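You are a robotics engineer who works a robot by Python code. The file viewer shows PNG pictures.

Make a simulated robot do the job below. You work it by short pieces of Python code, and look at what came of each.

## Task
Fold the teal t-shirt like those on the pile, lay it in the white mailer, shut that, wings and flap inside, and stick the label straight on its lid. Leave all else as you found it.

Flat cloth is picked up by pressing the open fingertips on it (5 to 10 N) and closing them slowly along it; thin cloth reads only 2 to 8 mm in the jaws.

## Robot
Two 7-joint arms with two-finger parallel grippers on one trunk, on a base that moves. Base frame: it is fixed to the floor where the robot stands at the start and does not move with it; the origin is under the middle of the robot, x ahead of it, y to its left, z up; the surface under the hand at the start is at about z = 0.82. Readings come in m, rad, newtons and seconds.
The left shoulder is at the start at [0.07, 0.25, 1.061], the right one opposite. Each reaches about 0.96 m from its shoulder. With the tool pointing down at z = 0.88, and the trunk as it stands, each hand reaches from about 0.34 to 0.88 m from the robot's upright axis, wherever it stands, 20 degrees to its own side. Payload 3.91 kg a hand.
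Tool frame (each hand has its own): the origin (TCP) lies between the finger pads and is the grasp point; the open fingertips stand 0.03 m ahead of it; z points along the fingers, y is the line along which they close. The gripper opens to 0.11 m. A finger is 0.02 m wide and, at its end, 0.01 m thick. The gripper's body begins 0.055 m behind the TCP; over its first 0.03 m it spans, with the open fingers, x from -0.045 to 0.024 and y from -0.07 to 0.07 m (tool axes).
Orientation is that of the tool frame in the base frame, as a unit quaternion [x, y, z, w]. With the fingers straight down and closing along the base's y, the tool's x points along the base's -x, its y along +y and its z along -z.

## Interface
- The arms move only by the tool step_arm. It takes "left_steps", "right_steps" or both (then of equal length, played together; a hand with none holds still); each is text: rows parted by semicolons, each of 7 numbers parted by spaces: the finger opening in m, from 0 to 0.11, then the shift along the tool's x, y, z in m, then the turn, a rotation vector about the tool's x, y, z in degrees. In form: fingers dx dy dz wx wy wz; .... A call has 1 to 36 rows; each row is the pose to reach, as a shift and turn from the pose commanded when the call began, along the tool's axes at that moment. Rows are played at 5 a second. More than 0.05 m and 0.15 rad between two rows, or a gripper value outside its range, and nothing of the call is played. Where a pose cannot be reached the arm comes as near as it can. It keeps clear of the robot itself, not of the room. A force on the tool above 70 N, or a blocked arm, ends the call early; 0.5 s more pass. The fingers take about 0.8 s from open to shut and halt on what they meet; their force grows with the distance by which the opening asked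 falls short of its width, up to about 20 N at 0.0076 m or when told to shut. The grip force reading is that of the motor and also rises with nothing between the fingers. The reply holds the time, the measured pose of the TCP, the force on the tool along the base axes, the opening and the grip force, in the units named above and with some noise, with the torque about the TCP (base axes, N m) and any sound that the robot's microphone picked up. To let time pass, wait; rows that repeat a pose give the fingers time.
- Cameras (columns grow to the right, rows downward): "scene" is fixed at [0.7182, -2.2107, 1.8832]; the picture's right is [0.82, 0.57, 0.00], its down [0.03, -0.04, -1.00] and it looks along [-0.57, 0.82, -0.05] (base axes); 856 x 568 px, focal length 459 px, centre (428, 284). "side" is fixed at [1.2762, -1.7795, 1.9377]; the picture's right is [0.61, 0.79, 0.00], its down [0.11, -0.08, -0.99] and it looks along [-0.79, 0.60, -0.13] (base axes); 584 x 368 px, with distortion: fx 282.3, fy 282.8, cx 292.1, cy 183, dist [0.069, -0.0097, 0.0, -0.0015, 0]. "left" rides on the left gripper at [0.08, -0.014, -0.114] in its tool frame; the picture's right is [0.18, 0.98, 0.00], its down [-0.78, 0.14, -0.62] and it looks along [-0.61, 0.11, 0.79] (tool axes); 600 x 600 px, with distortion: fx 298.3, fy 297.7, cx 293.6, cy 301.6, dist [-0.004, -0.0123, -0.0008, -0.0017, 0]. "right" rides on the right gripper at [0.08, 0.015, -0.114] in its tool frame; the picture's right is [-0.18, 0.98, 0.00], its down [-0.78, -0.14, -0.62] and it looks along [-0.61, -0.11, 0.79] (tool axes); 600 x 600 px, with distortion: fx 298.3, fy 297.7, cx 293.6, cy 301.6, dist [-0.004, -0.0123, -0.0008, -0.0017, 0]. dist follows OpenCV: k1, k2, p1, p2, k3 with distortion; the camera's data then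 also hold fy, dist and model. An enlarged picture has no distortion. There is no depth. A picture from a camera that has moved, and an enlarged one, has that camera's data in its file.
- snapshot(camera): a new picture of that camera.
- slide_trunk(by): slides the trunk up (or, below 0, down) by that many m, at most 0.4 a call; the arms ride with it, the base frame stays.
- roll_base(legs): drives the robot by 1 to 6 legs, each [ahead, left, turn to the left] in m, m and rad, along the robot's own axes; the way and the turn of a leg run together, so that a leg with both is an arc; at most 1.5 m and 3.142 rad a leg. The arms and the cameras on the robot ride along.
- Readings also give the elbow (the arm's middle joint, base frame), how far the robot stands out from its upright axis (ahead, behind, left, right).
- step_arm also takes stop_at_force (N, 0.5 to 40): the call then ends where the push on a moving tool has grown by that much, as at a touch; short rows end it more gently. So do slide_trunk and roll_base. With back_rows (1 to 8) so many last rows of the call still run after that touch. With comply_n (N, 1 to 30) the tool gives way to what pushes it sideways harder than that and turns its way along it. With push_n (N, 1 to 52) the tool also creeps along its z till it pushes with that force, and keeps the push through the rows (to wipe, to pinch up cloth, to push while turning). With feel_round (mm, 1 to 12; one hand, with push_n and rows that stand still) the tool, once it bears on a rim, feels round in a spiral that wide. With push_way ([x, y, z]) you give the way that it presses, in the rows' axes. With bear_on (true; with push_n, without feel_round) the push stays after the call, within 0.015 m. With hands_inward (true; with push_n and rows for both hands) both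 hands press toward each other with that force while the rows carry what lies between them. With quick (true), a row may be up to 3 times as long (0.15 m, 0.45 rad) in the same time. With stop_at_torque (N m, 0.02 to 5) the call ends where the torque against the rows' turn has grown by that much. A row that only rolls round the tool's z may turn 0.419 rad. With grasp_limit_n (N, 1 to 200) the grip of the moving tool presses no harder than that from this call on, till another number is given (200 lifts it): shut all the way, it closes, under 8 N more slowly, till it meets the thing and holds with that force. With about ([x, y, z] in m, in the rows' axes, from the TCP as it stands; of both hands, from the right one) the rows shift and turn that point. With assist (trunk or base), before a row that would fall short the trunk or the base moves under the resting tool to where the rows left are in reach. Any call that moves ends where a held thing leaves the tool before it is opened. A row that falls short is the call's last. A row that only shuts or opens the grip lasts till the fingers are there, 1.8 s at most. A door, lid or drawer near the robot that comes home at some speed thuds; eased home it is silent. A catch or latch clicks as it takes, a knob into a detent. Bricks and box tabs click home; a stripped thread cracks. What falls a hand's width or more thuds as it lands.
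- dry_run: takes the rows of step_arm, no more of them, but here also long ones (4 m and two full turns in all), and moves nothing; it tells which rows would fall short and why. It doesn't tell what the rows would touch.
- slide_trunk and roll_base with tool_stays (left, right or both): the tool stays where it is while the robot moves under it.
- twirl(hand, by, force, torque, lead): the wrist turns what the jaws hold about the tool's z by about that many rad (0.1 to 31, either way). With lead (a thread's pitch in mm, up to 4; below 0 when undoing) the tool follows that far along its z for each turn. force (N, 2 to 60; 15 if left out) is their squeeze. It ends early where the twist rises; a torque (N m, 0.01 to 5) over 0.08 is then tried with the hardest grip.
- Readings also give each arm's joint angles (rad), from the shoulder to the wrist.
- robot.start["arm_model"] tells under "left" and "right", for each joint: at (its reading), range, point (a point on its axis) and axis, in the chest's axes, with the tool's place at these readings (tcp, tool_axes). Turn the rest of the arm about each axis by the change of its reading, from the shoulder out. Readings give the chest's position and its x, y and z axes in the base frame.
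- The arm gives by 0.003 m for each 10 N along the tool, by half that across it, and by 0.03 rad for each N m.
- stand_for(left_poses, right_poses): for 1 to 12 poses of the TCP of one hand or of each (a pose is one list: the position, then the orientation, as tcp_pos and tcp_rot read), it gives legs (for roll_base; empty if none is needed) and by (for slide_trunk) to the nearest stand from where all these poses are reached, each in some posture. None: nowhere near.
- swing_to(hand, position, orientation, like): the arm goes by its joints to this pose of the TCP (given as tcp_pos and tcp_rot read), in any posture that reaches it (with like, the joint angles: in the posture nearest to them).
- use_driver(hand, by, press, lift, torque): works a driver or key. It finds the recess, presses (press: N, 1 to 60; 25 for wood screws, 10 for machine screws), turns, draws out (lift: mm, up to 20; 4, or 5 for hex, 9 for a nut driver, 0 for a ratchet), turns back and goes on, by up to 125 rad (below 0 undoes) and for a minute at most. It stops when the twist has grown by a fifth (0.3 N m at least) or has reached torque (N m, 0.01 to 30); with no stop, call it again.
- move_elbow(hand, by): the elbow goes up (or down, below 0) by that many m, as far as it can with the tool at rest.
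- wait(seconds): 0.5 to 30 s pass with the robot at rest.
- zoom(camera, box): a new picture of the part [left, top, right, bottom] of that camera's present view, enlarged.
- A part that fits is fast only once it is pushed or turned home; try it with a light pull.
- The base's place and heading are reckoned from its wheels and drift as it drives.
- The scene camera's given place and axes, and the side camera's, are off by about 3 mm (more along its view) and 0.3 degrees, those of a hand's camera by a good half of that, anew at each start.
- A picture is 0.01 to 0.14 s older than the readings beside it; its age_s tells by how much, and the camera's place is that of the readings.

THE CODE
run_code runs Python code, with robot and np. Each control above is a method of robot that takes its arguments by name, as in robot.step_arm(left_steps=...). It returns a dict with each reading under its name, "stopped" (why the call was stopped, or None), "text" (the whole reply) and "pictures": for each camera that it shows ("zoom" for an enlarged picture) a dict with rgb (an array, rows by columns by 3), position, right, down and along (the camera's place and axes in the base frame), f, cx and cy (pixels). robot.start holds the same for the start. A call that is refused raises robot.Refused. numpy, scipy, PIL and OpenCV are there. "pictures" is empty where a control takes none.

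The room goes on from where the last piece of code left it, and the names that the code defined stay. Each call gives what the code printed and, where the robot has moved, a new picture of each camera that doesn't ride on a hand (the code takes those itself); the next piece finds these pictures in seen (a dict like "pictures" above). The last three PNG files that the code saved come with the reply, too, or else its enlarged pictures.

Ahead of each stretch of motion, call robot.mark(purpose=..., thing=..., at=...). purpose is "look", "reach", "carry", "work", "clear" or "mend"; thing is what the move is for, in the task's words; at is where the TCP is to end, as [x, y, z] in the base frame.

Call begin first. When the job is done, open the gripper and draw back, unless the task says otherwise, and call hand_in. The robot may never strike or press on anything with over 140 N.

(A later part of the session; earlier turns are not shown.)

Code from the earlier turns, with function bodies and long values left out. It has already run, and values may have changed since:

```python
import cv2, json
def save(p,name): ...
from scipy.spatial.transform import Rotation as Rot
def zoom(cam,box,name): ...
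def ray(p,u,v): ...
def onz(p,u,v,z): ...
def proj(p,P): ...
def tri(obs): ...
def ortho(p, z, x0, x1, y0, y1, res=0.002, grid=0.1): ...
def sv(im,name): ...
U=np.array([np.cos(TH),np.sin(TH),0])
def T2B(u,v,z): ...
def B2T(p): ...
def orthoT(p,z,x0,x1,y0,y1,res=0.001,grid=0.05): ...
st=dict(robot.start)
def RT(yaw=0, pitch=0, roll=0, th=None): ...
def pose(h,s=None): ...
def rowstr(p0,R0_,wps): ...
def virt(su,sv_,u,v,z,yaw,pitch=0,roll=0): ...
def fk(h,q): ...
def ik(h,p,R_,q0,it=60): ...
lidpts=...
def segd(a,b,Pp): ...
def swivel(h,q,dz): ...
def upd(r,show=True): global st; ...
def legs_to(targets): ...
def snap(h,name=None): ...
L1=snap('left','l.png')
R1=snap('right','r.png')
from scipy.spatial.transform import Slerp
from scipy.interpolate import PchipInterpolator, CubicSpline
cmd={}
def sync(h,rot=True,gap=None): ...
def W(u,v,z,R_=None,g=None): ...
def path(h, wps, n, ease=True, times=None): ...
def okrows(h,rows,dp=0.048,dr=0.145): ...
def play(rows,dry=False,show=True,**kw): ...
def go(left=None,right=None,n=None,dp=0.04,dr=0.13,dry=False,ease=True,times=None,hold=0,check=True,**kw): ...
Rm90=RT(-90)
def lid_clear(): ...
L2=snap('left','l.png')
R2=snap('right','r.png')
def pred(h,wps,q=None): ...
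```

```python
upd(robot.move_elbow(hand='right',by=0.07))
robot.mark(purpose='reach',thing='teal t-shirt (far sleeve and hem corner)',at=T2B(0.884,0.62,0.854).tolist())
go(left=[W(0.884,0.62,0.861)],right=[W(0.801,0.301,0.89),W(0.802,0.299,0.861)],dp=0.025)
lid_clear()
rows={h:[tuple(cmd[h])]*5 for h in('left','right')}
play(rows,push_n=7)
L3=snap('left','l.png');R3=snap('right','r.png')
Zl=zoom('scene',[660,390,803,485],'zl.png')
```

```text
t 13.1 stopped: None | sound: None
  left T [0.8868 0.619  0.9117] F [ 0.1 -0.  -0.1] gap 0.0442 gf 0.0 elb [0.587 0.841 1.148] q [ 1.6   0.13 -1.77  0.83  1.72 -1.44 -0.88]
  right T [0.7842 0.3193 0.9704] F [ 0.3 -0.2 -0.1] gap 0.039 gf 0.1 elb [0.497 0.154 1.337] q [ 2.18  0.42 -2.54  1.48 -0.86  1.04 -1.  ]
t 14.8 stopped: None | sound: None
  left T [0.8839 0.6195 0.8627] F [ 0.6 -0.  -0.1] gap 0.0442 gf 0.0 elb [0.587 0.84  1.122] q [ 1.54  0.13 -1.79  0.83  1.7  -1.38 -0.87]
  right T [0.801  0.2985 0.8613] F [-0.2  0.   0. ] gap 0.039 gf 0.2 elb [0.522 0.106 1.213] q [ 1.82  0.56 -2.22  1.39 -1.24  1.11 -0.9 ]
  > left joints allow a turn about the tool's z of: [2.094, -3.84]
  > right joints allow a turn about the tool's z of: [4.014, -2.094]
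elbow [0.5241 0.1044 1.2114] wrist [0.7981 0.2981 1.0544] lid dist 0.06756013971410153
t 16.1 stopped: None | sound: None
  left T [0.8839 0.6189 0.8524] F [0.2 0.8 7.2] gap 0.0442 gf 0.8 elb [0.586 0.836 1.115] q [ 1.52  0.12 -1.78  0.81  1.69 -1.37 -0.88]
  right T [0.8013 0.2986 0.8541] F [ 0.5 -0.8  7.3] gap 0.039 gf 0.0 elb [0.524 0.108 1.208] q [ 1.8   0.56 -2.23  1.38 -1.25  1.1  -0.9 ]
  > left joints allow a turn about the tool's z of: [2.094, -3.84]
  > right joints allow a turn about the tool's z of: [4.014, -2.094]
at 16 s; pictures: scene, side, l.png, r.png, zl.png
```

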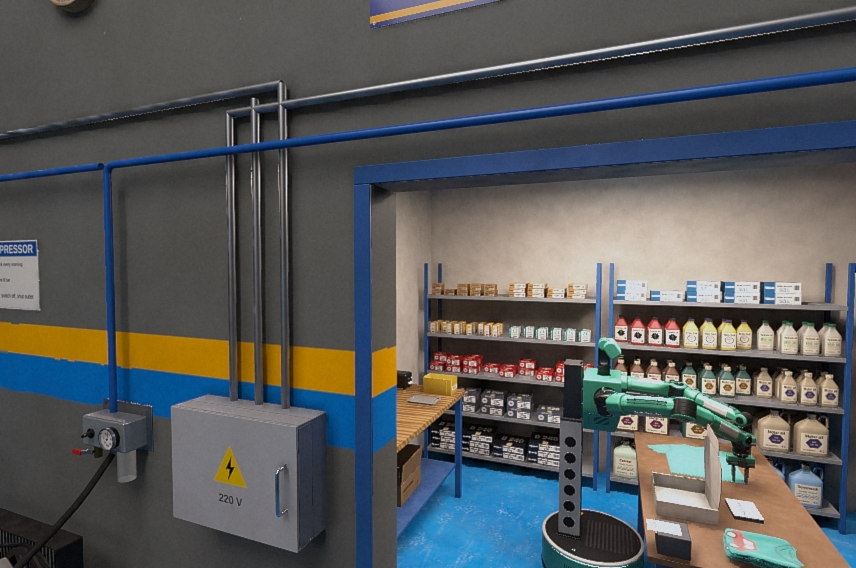

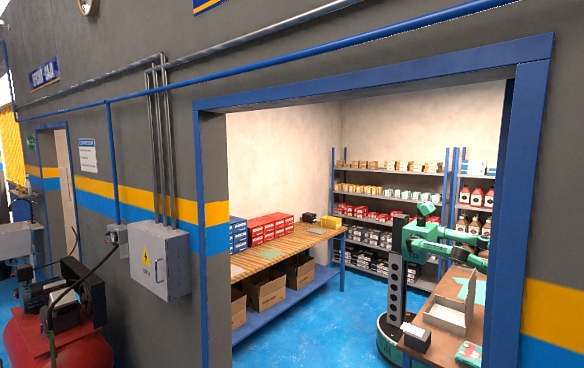

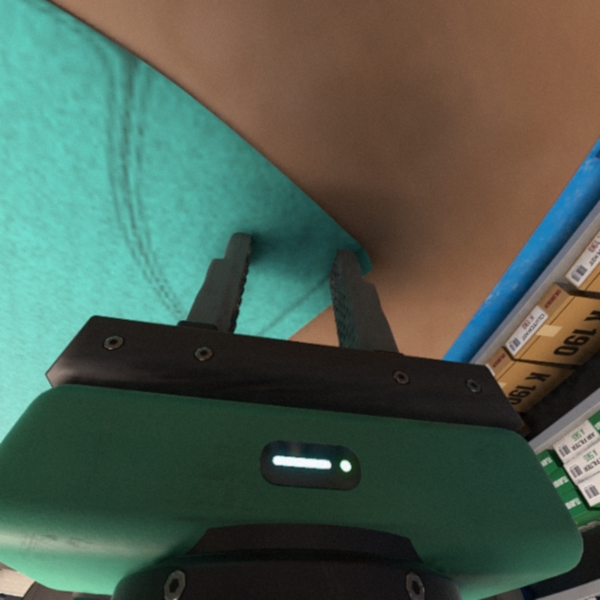

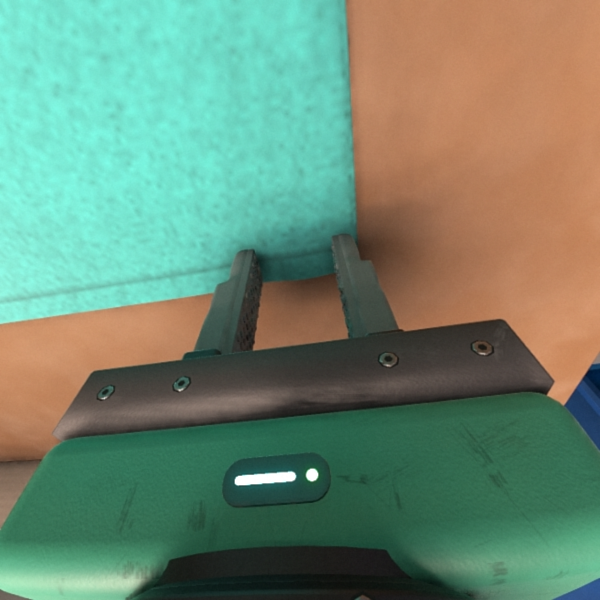

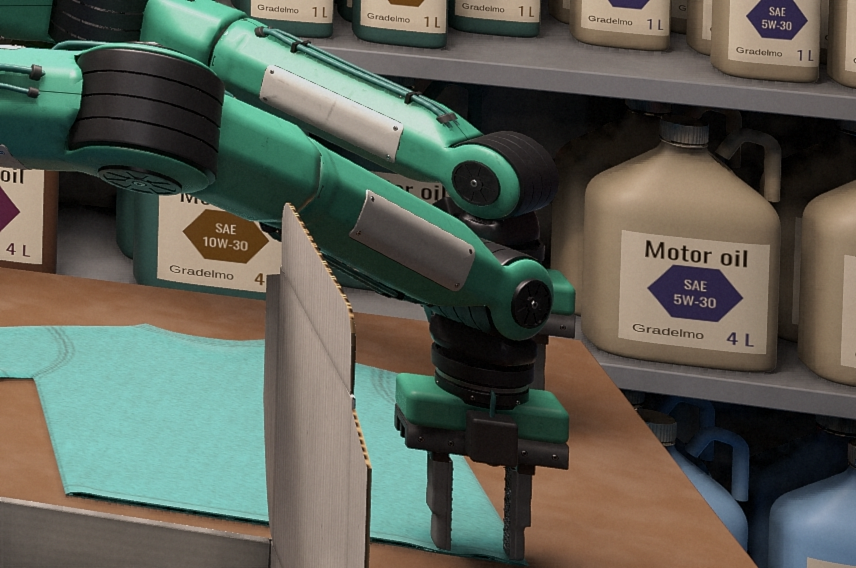

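```python
def pinch(shifts,n=9,push=7,**kw):
    rows={}
    for h,sh in shifts.items():
        p,R_,g=cmd[h]
        rows[h]=[(p+np.array(sh)*min(1,(i+1)/n),R_,max(0,g*(1-(i+1)/n))) for i in range(n+2)]
    return play(rows,push_n=push,**kw)
robot.mark(purpose='work',thing='teal t-shirt (pinch and fold the far side in)',at=T2B(0.66,0.62,0.865).tolist())
pinch({'left':-0.018*U,'right':-0.016*U})
L3=snap('left');R3=snap('right')
def crop(p,box,s=2):
    a=p['rgb'][box[1]:box[3],box[0]:box[2]]; return cv2.resize(a,None,fx=s,fy=s,interpolation=cv2.INTER_CUBIC)
sv(np.hstack([L3['rgb'][:400],R3['rgb'][:400]]),'h.png')
Zl=zoom('scene',[690,420,790,487],'zl.png')
```

```text
t 18.8 stopped: None | sound: None
  left T [0.866  0.6187 0.8525] F [ 1.1 -0.7  8.2] gap 0.0048 gf 2.4 elb [0.584 0.856 1.118] q [ 1.53  0.17 -1.78  0.93  1.67 -1.36 -0.81]
  right T [0.786  0.2991 0.8541] F [1.6 0.  5.5] gap 0.0054 gf 4.4 elb [0.516 0.098 1.213] q [ 1.82  0.59 -2.24  1.45 -1.28  1.08 -0.86]
  > left joints allow a turn about the tool's z of: [2.094, -3.84]
  > right joints allow a turn about the tool's z of: [3.84, -2.094]
at 19 s; pictures: scene, side, h.png, zl.png
```

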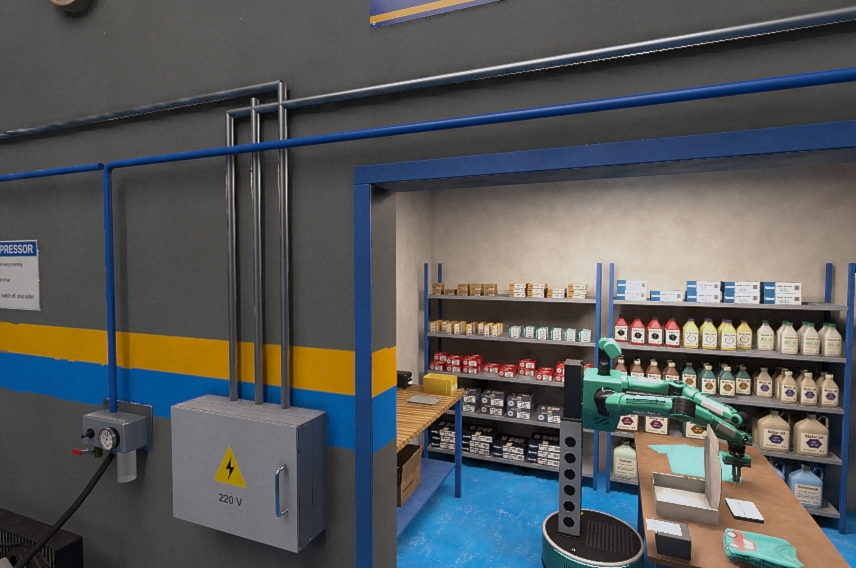

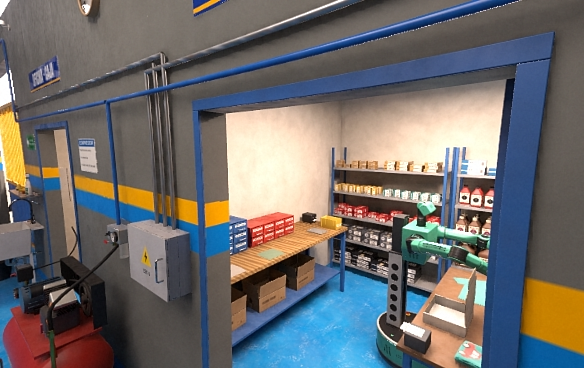

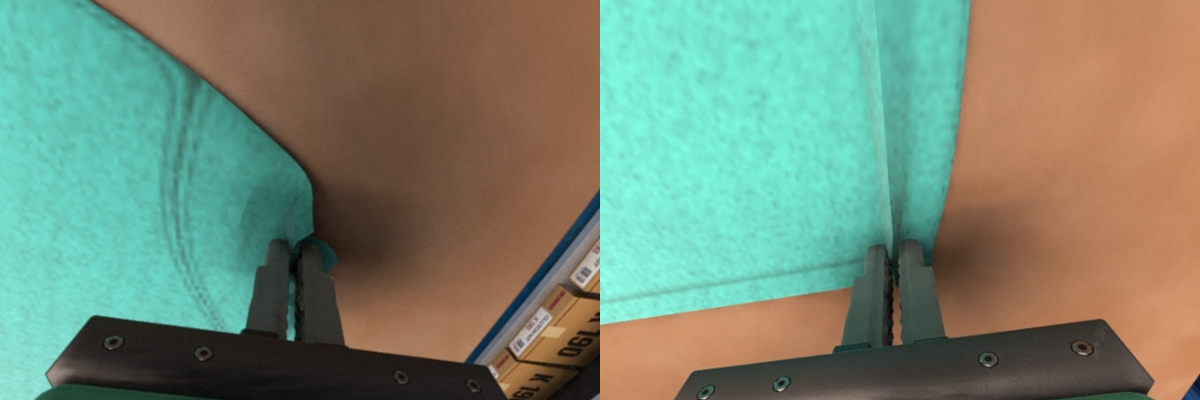

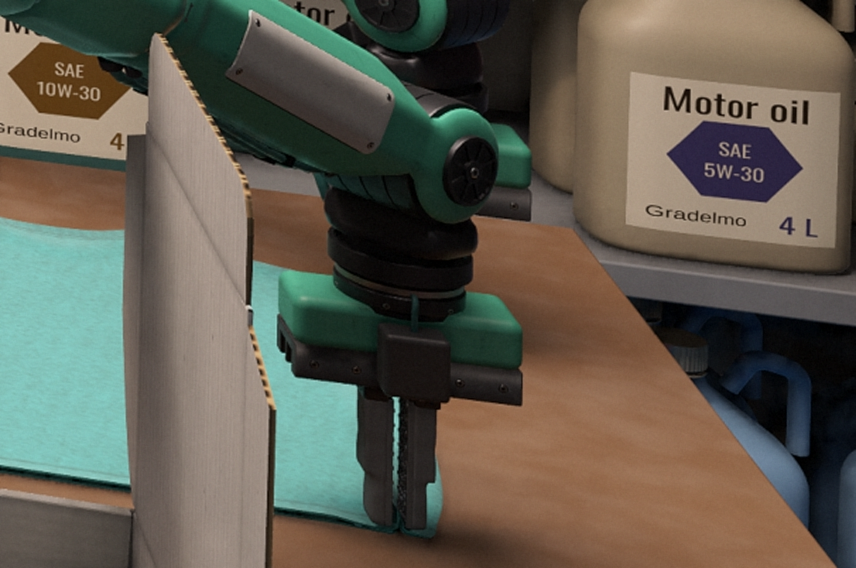

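```python
def arc(uf,u0,v0,z0,angs,hf=0.9,zend=0.008,v1=None):
    v1=v0 if v1 is None else v1
    return [W(uf+(u0-uf)*np.cos(np.radians(a)),v0+(v1-v0)*a/180,z0+hf*abs(u0-uf)*np.sin(np.radians(a))+zend*a/180) for a in angs]
angs=list(range(15,151,15))
go(left=arc(0.760,0.866,0.619,0.853,angs,0.92,0.012),right=arc(0.760,0.786,0.299,0.855,angs,1.0,0.012),n=11,times=angs)
lid_clear()
def hands(name='h.png',rows=420):
    global Lp,Rp
    Lp=snap('left');Rp=snap('right'); sv(np.hstack([Lp['rgb'][:rows],Rp['rgb'][:rows]]),name)
hands()
Zl=zoom('scene',[645,415,765,495],'zl.png')
```

```text
t 21.5 stopped: None | sound: None
  left T [0.6672 0.6193 0.908 ] F [ 0.1 -0.3 -0.3] gap 0.0035 gf 19.7 elb [0.554 0.967 1.171] q [ 1.67  0.46 -1.79  1.79  1.61 -1.38 -0.25]
  right T [0.7362 0.2983 0.8743] F [0.2 0.4 0.1] gap 0.0051 gf 4.2 elb [0.49  0.062 1.219] q [ 1.86  0.7  -2.19  1.65 -1.37  1.13 -0.74]
  > left joints allow a turn about the tool's z of: [2.618, -3.316]
  > right joints allow a turn about the tool's z of: [3.84, -2.269]
elbow [0.4909 0.0608 1.2188] wrist [0.7325 0.2974 1.0673] lid dist 0.06064825342891737
at 22 s; pictures: scene, side, h.png, zl.png
```

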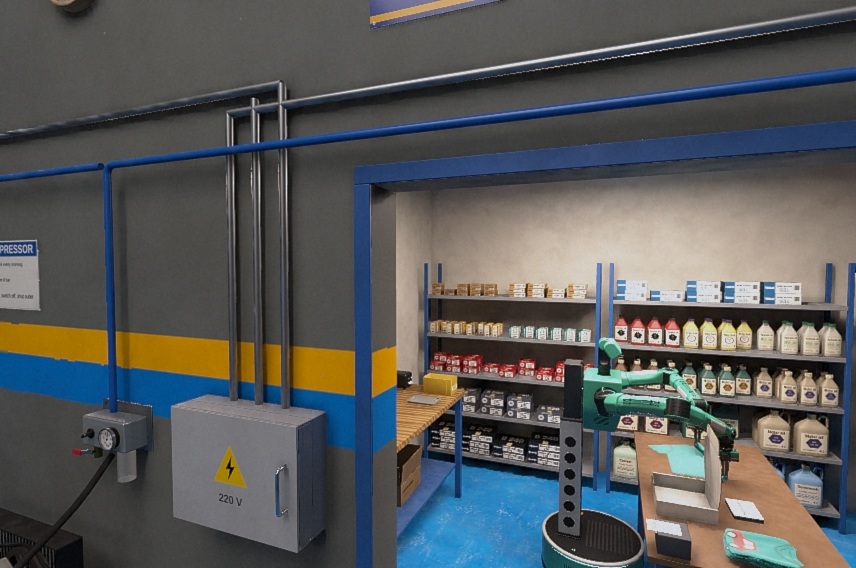

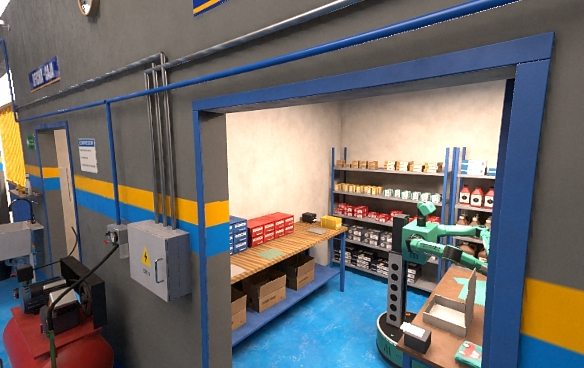

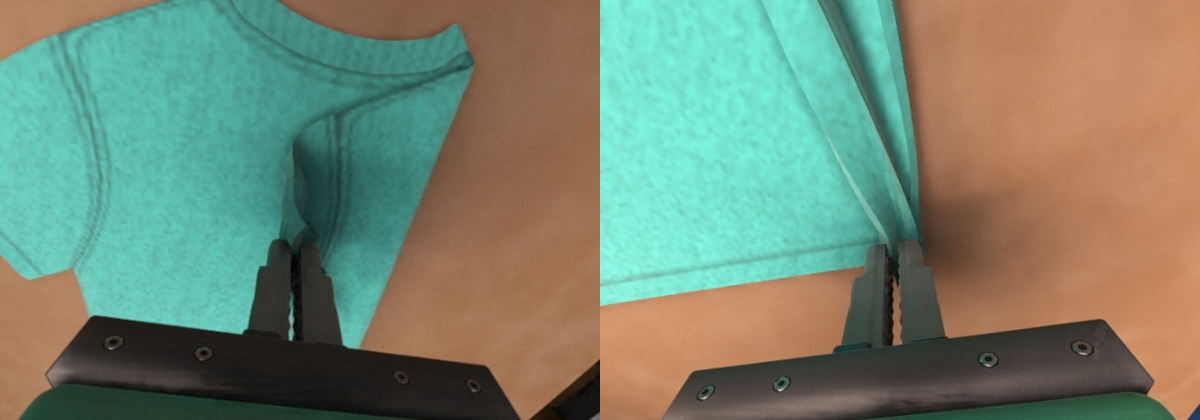

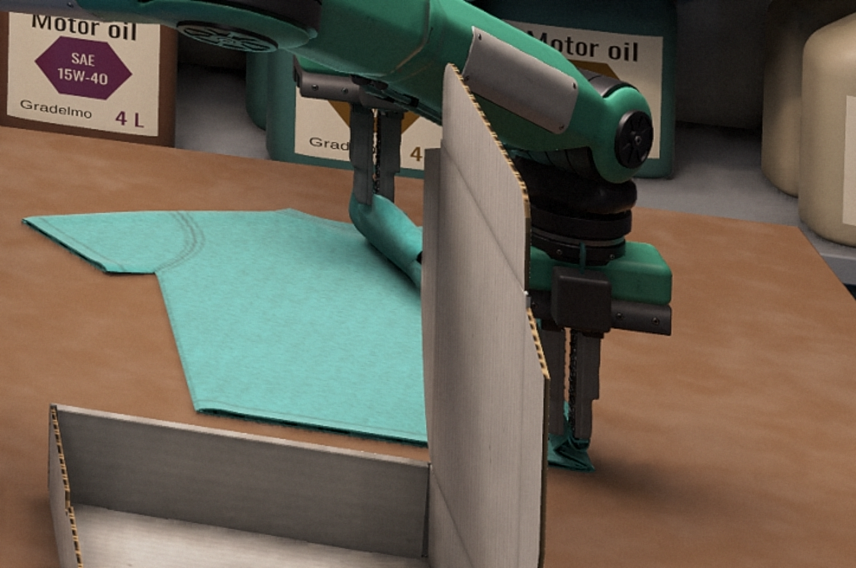

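```python
def orth2(z=0.828,name='o1.png',u=(0.38,0.90),vl=(0.35,0.80),vr=(0.22,0.50),res=0.0008):
    sv(np.hstack([orthoT(Lp,z,*u,*vl,res),orthoT(Rp,z,*u,*vr,res)]),name)
orth2()
zoom('right',[200,100,400,300],'zr.png');
```

```text
at 22 s; pictures: o1.png, zr.png
```

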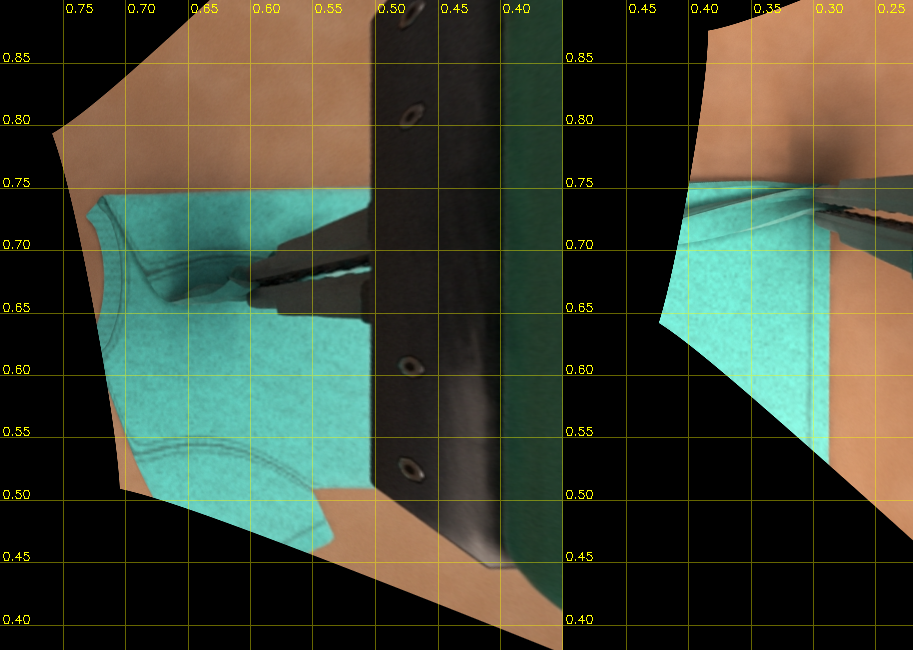

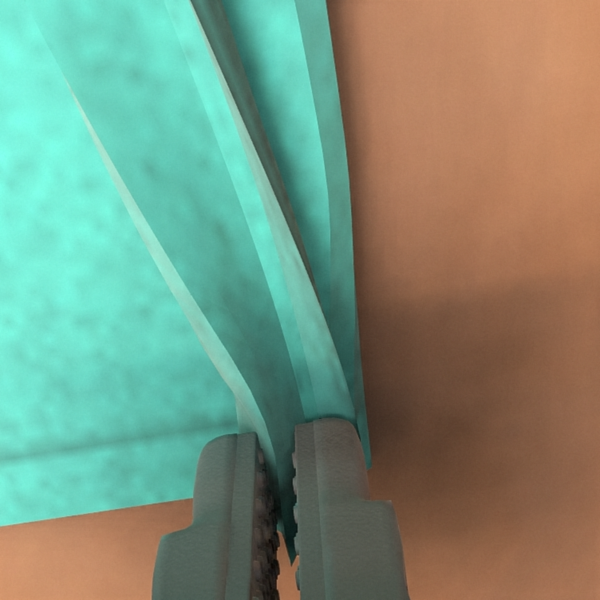

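```python
go(left=[W(0.667,0.619,0.864)],right=[W(0.739,0.299,0.863)],dp=0.02)
robot.mark(purpose='clear',thing='teal t-shirt (let go and brush the edge flat)',at=T2B(0.56,0.62,0.96).tolist())
go(left=[W(0.650,0.619,0.860,None,0.035),W(0.585,0.619,0.860,None,0.045),W(0.57,0.62,0.885),W(0.54,0.62,0.96)],
   right=[W(0.722,0.299,0.862,None,0.035),W(0.665,0.299,0.861,None,0.04),W(0.65,0.30,0.885),W(0.61,0.31,0.96)],times=[4,10,12,16],n=16,ease=False)
lid_clear();hands();orth2(0.827,vl=(0.3,0.8),vr=(0.22,0.55))
Zl=zoom('scene',[645,415,765,495],'zl.png')
```

```text
t 22.7 stopped: None | sound: None
  left T [0.6654 0.6194 0.8609] F [ 0.3 -1.2  2.6] gap 0.0035 gf 20.0 elb [0.557 0.962 1.152] q [ 1.62  0.45 -1.86  1.78  1.55 -1.3  -0.24]
  right T [0.738  0.299  0.8607] F [0.  0.6 2.8] gap 0.0054 gf 4.6 elb [0.494 0.067 1.215] q [ 1.84  0.68 -2.2   1.64 -1.38  1.11 -0.74]
  > left joints allow a turn about the tool's z of: [2.618, -3.142]
  > right joints allow a turn about the tool's z of: [3.84, -2.269]
t 26.6 stopped: None | sound: None
  left T [0.5395 0.621  0.9557] F [ 0.1 -0.2 -0.1] gap 0.0448 gf 0.0 elb [0.539 0.988 1.205] q [ 1.76  0.52 -1.75  2.17  1.66 -1.41  0.07]
  right T [0.6095 0.3094 0.9561] F [ 0.1 -0.1  0.1] gap 0.041 gf 0.0 elb [0.42  0.005 1.251] q [ 2.05  0.9  -2.13  2.09 -1.4   1.28 -0.49]
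  > left joints allow a turn about the tool's z of: [2.967, -2.967]
  > right joints allow a turn about the tool's z of: [3.491, -2.443]
elbow [0.4212 0.003  1.2501] wrist [0.6058 0.3076 1.1479] lid dist 0.1321447362154787
at 27 s; pictures: scene, side, h.png, o1.png, zl.png
```

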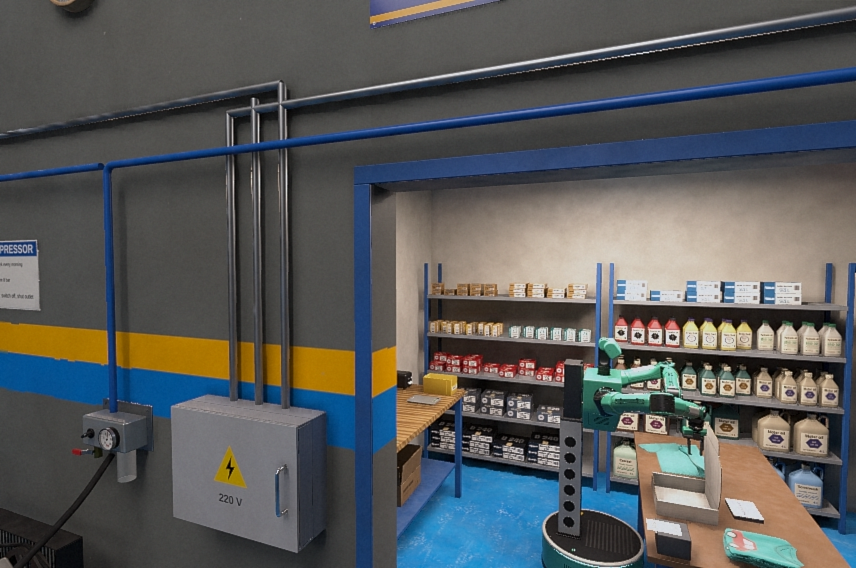

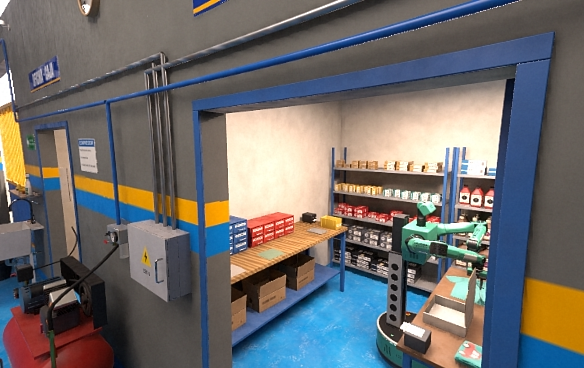

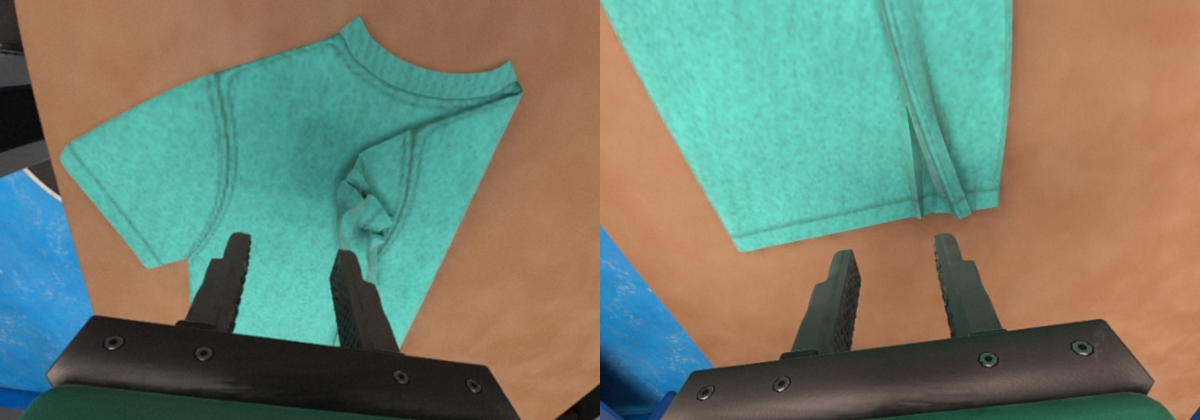

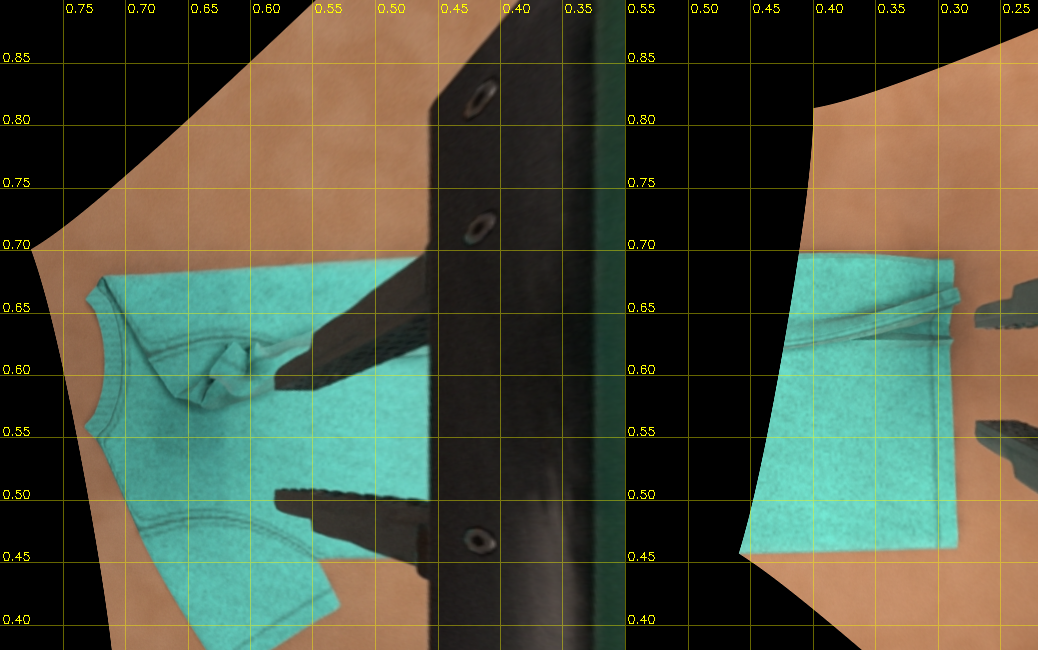

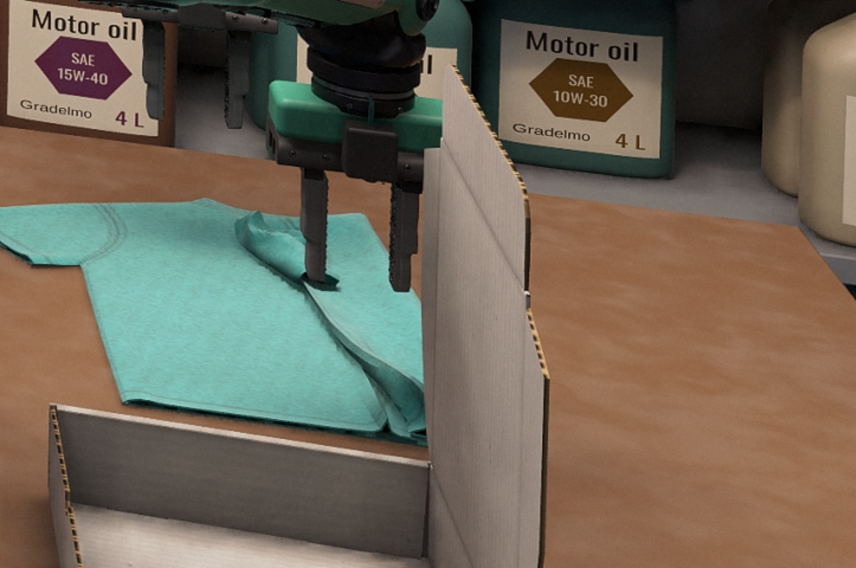

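```python
Za1=zoom('left',[290,90,470,290],'za.png');Zb1=zoom('right',[240,30,440,240],'zb.png');Zc1=zoom('side',[425,258,487,312],'zc.png')
```

```text
at 27 s; pictures: za.png, zb.png, zc.png
```

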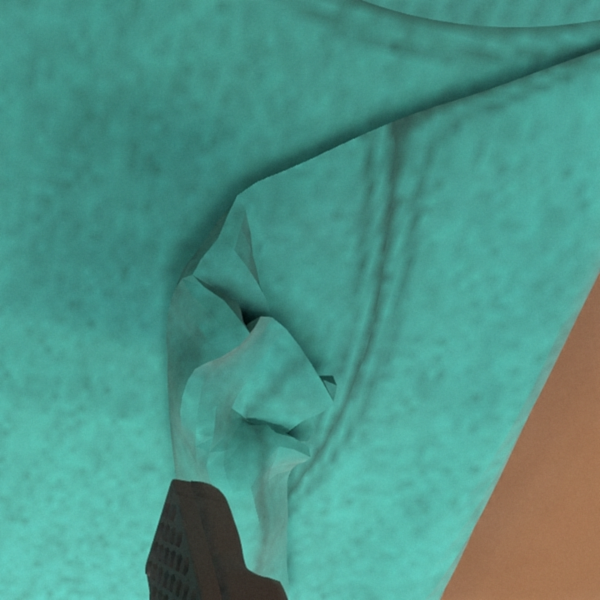

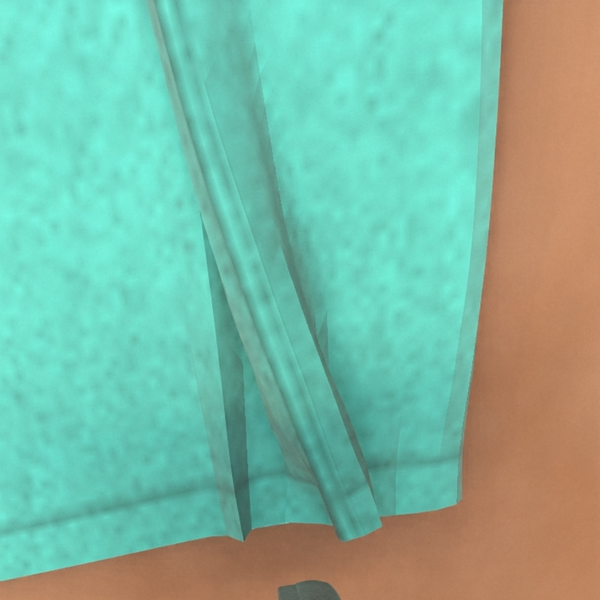

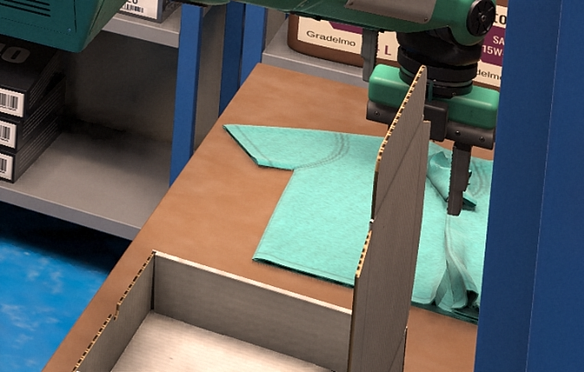

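```python
La,Ra=Lp,Rp
robot.mark(purpose='mend',thing='teal t-shirt (take the bunched sleeve and hem corner again)',at=T2B(0.61,0.612,0.865).tolist())
go(left=[W(0.612,0.612,0.905,None,0.04)],right=[W(0.662,0.298,0.905,None,0.035)],dp=0.025)
hands()
Za2=zoom('left',[200,100,400,330],'za.png');Zb2=zoom('right',[190,80,400,310],'zb.png')
```

```text
t 28.1 stopped: None | sound: None
  left T [0.6109 0.6127 0.9013] F [-0.  -0.1  0.1] gap 0.039 gf 0.0 elb [0.552 0.971 1.172] q [ 1.67  0.47 -1.81  1.95  1.58 -1.36 -0.1 ]
  right T [0.6606 0.2977 0.9015] F [ 0.   0.  -0.1] gap 0.0349 gf 0.1 elb [0.45  0.021 1.225] q [ 1.92  0.84 -2.14  1.92 -1.46  1.21 -0.59]
  > left joints allow a turn about the tool's z of: [2.793, -2.967]
  > right joints allow a turn about the tool's z of: [3.665, -2.269]
at 28 s; pictures: scene, side, h.png, za.png, zb.png
```

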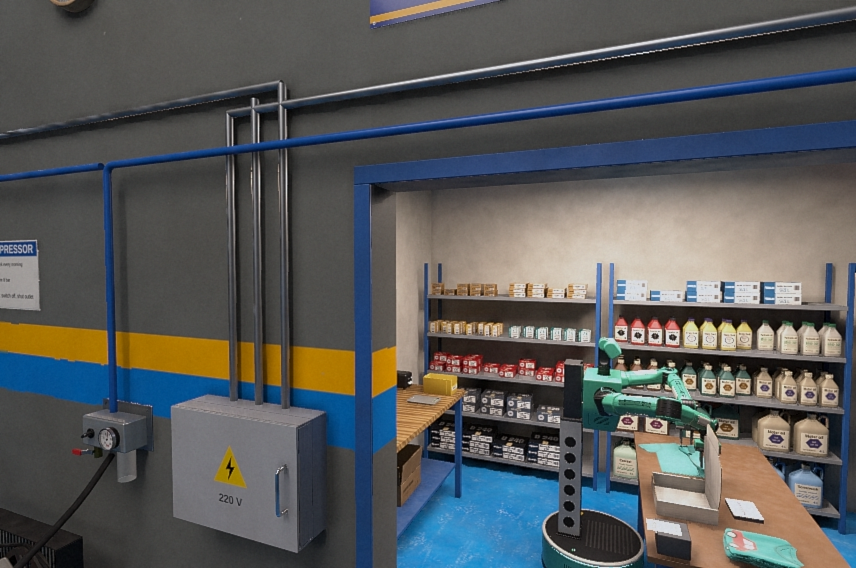

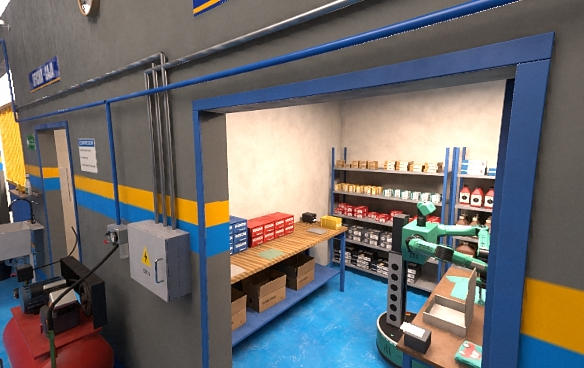

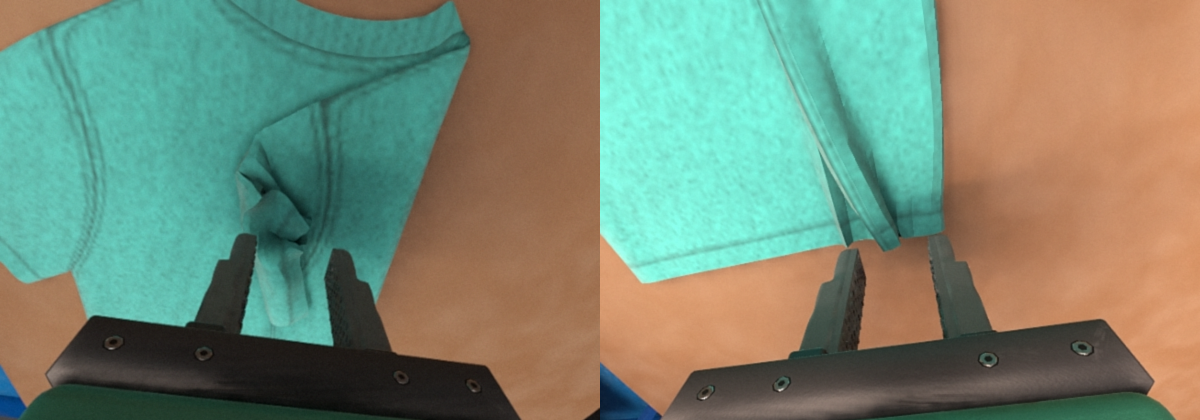

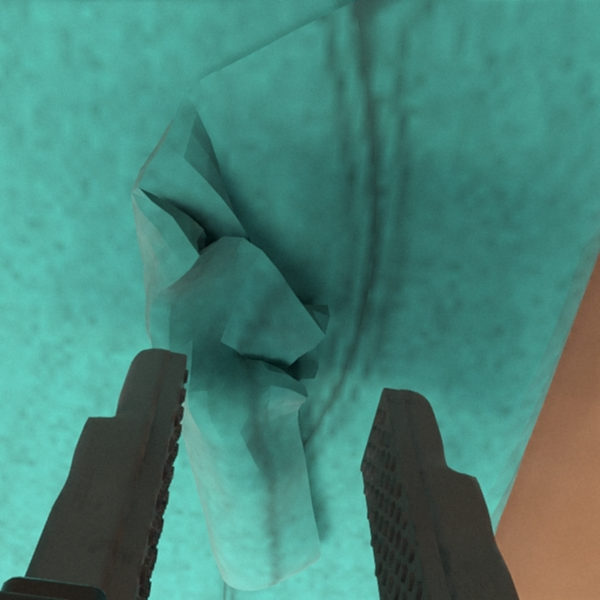

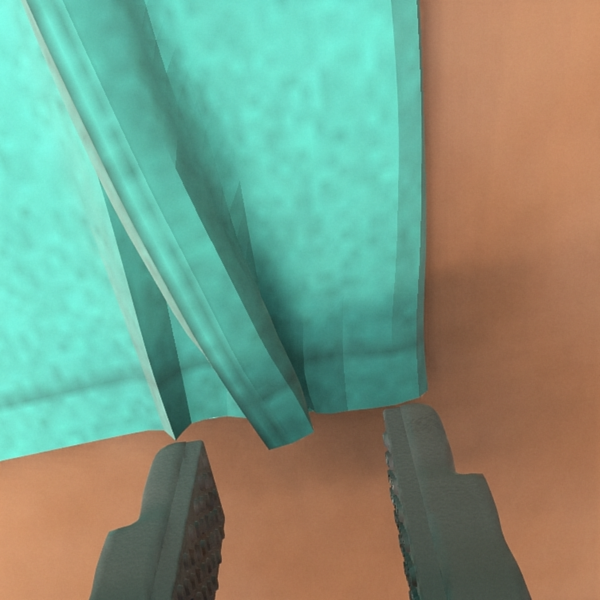

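```python
for n,o in dict(peak=[(Za1,268,317),(Za2,240,237)],tip=[(Za1,333,400),(Za2,325,335)],tip2=[(Za1,290,428),(Za2,289,365)],crestN=[(Za1,187,277),(Za2,136,189)],cuff=[(Za1,310,455),(Za2,307,398)],fold=[(Za1,238,195),(Za2,190,92)],
  hemA=[(Zb1,342,542),(Zb2,270,449)],hemB=[(Zb1,382,527),(Zb2,313,434)],pleat=[(Zb1,243,541),(Zb2,174,440)],foldh=[(Zb1,462,501),(Zb2,427,395)],hemN=[(Ra,140,252),(Rp,43,283)],neckN=[(La,359,16),(Lp,0,0)],uarm=[(La,188,259),(Lp,72,271)],neckF=[(La,510,60),(Lp,452,2)]).items():
    X,e=tri(o); print(n,B2T(X),np.round(e,4))
print(B2T(onz(Za2,320,557,0.842)),B2T(onz(Za2,235,590,0.842)))
Zl=zoom('scene',[660,430,720,480],'zl.png')
```

```text
peak [0.597  0.6358 0.8394] [0.0002 0.0002]
tip [0.6197 0.6194 0.8455] [0.0004 0.0004]
tip2 [0.6134 0.6074 0.8396] [0.0003 0.0003]
crestN [0.5735 0.6418 0.8396] [0.0002 0.0002]
cuff [0.6184 0.6041 0.8484] [0.0006 0.0006]
fold [0.5823 0.6608 0.8308] [0.0001 0.0001]
hemA [0.6542 0.2953 0.8589] [0.0002 0.0002]
hemB [0.6644 0.2981 0.8602] [0.0002 0.0002]
pleat [0.6288 0.2929 0.8419] [0.0002 0.0002]
foldh [0.6924 0.2903 0.8337] [0.0004 0.0004]
hemN [0.4631 0.2838 0.8271] [0.0002 0.0002]
neckN [0.5436 0.7052 0.9467] [0.0115 0.0115]
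uarm [0.4532 0.5435 0.8242] [0. 0.]
neckF [0.6663 0.7331 0.8173] [0.0004 0.0004]
[0.6336 0.5495 0.842 ] [0.611  0.5319 0.842 ]
at 28 s; pictures: zl.png
```

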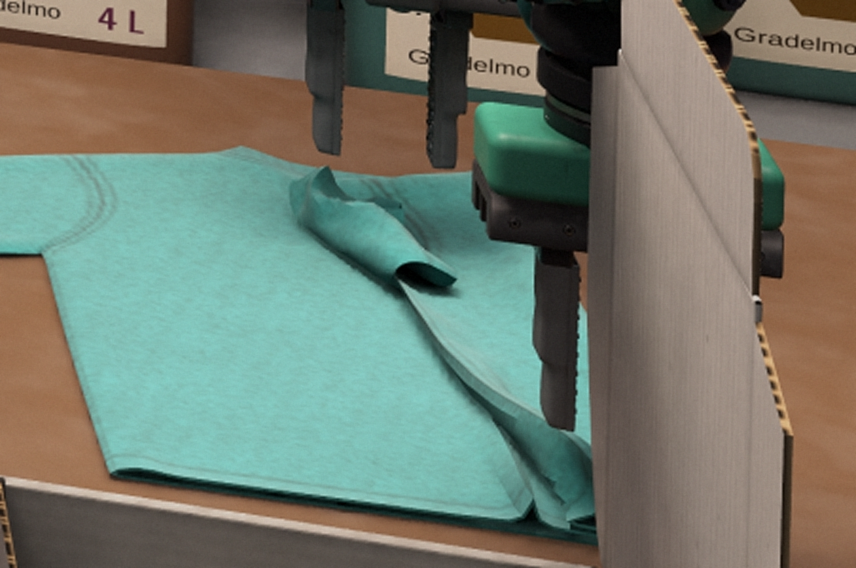

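```python
sync('left',rot=False);sync('right',rot=False)
go(left=[W(0.617,0.612,0.864,None,0.035)],right=[W(0.660,0.304,0.874,None,0.035)],dp=0.015)
go(left=[W(0.613,0.612,0.864,None,0.0)],right=[W(0.659,0.304,0.874,None,0.0)],n=5,hold=2,ease=False)
hands()
```

```text
t 29.1 stopped: None | sound: None
  left T [0.6173 0.612  0.8634] F [ 0.2 -0.   0.2] gap 0.0349 gf 0.0 elb [0.555 0.967 1.15 ] q [ 1.61  0.46 -1.84  1.92  1.51 -1.32 -0.1 ]
  right T [0.6601 0.3034 0.8735] F [ 0.2 -0.2  0. ] gap 0.0349 gf 0.1 elb [0.46  0.029 1.217] q [ 1.88  0.81 -2.18  1.91 -1.49  1.15 -0.56]
  > left joints allow a turn about the tool's z of: [2.793, -3.142]
  > right joints allow a turn about the tool's z of: [3.665, -2.443]
t 31.3 stopped: None | sound: None
  left T [0.6132 0.6116 0.8634] F [ 0.5 -0.2  1. ] gap 0.0032 gf 19.4 elb [0.555 0.967 1.149] q [ 1.61  0.46 -1.84  1.93  1.51 -1.32 -0.1 ]
  right T [0.6592 0.3034 0.8735] F [-0.  -0.2  0.1] gap 0.0026 gf 20.0 elb [0.459 0.027 1.216] q [ 1.88  0.82 -2.17  1.92 -1.49  1.15 -0.56]
  > left joints allow a turn about the tool's z of: [2.793, -3.142]
  > right joints allow a turn about the tool's z of: [3.491, -2.443]
at 31 s; pictures: scene, side, h.png
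```

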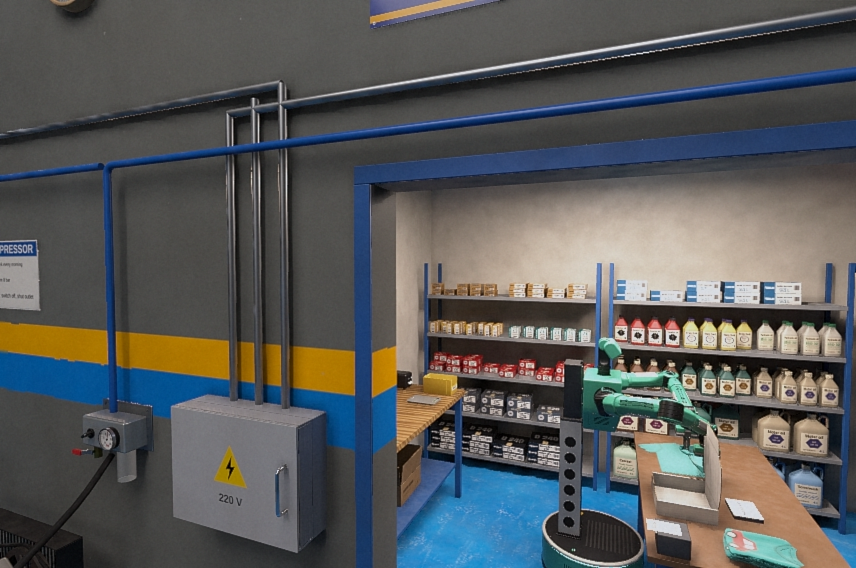

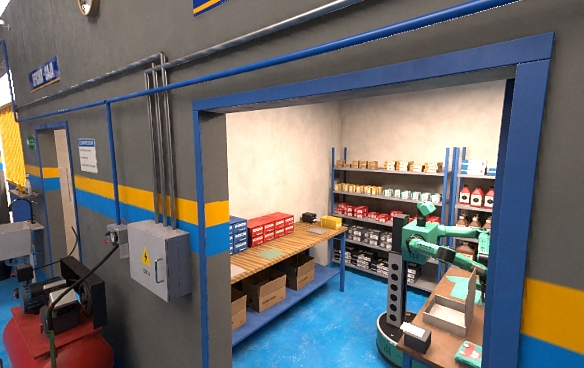

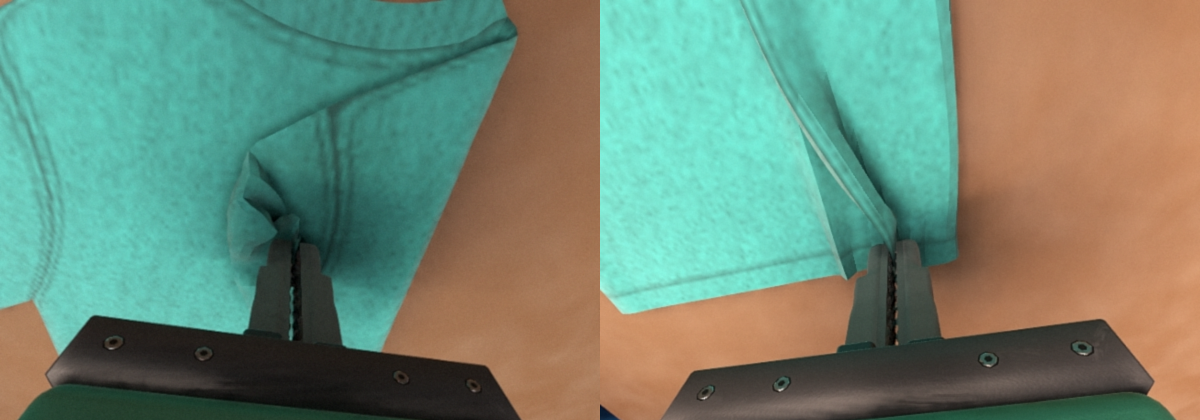

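```python
robot.mark(purpose='mend',thing='teal t-shirt (open the side and draw it flat)',at=T2B(0.885,0.612,0.885).tolist())
go(left=[W(0.635,0.612,0.94),W(0.71,0.612,0.975),W(0.79,0.612,0.935),W(0.84,0.612,0.892),W(0.88,0.612,0.885)],
   right=[W(0.675,0.303,0.895),W(0.715,0.303,0.905),W(0.75,0.303,0.89),W(0.768,0.303,0.88),W(0.797,0.303,0.878)],times=[3,6,9,12,15],n=16)
lid_clear();hands();orth2(0.825,u=(0.35,0.95),vl=(0.3,0.8),vr=(0.22,0.55))
Zl=zoom('scene',[640,415,765,498],'zl.png')
```

```text
t 34.9 stopped: None | sound: None
  left T [0.8801 0.6111 0.885 ] F [-0.4 -0.2 -0.5] gap 0.0032 gf 19.4 elb [0.587 0.84  1.131] q [ 1.56  0.13 -1.76  0.86  1.68 -1.42 -0.85]
  right T [0.7978 0.3022 0.8774] F [ 0.1 -0.2 -0.3] gap 0.0026 gf 19.4 elb [0.515 0.091 1.196] q [ 1.77  0.61 -2.08  1.41 -1.33  1.21 -0.87]
  > left joints allow a turn about the tool's z of: [2.094, -3.84]
  > right joints allow a turn about the tool's z of: [4.014, -2.094]
elbow [0.5173 0.089  1.1946] wrist [0.7946 0.3009 1.07  ] lid dist 0.05994274504186773
at 35 s; pictures: scene, side, h.png, o1.png, zl.png
```

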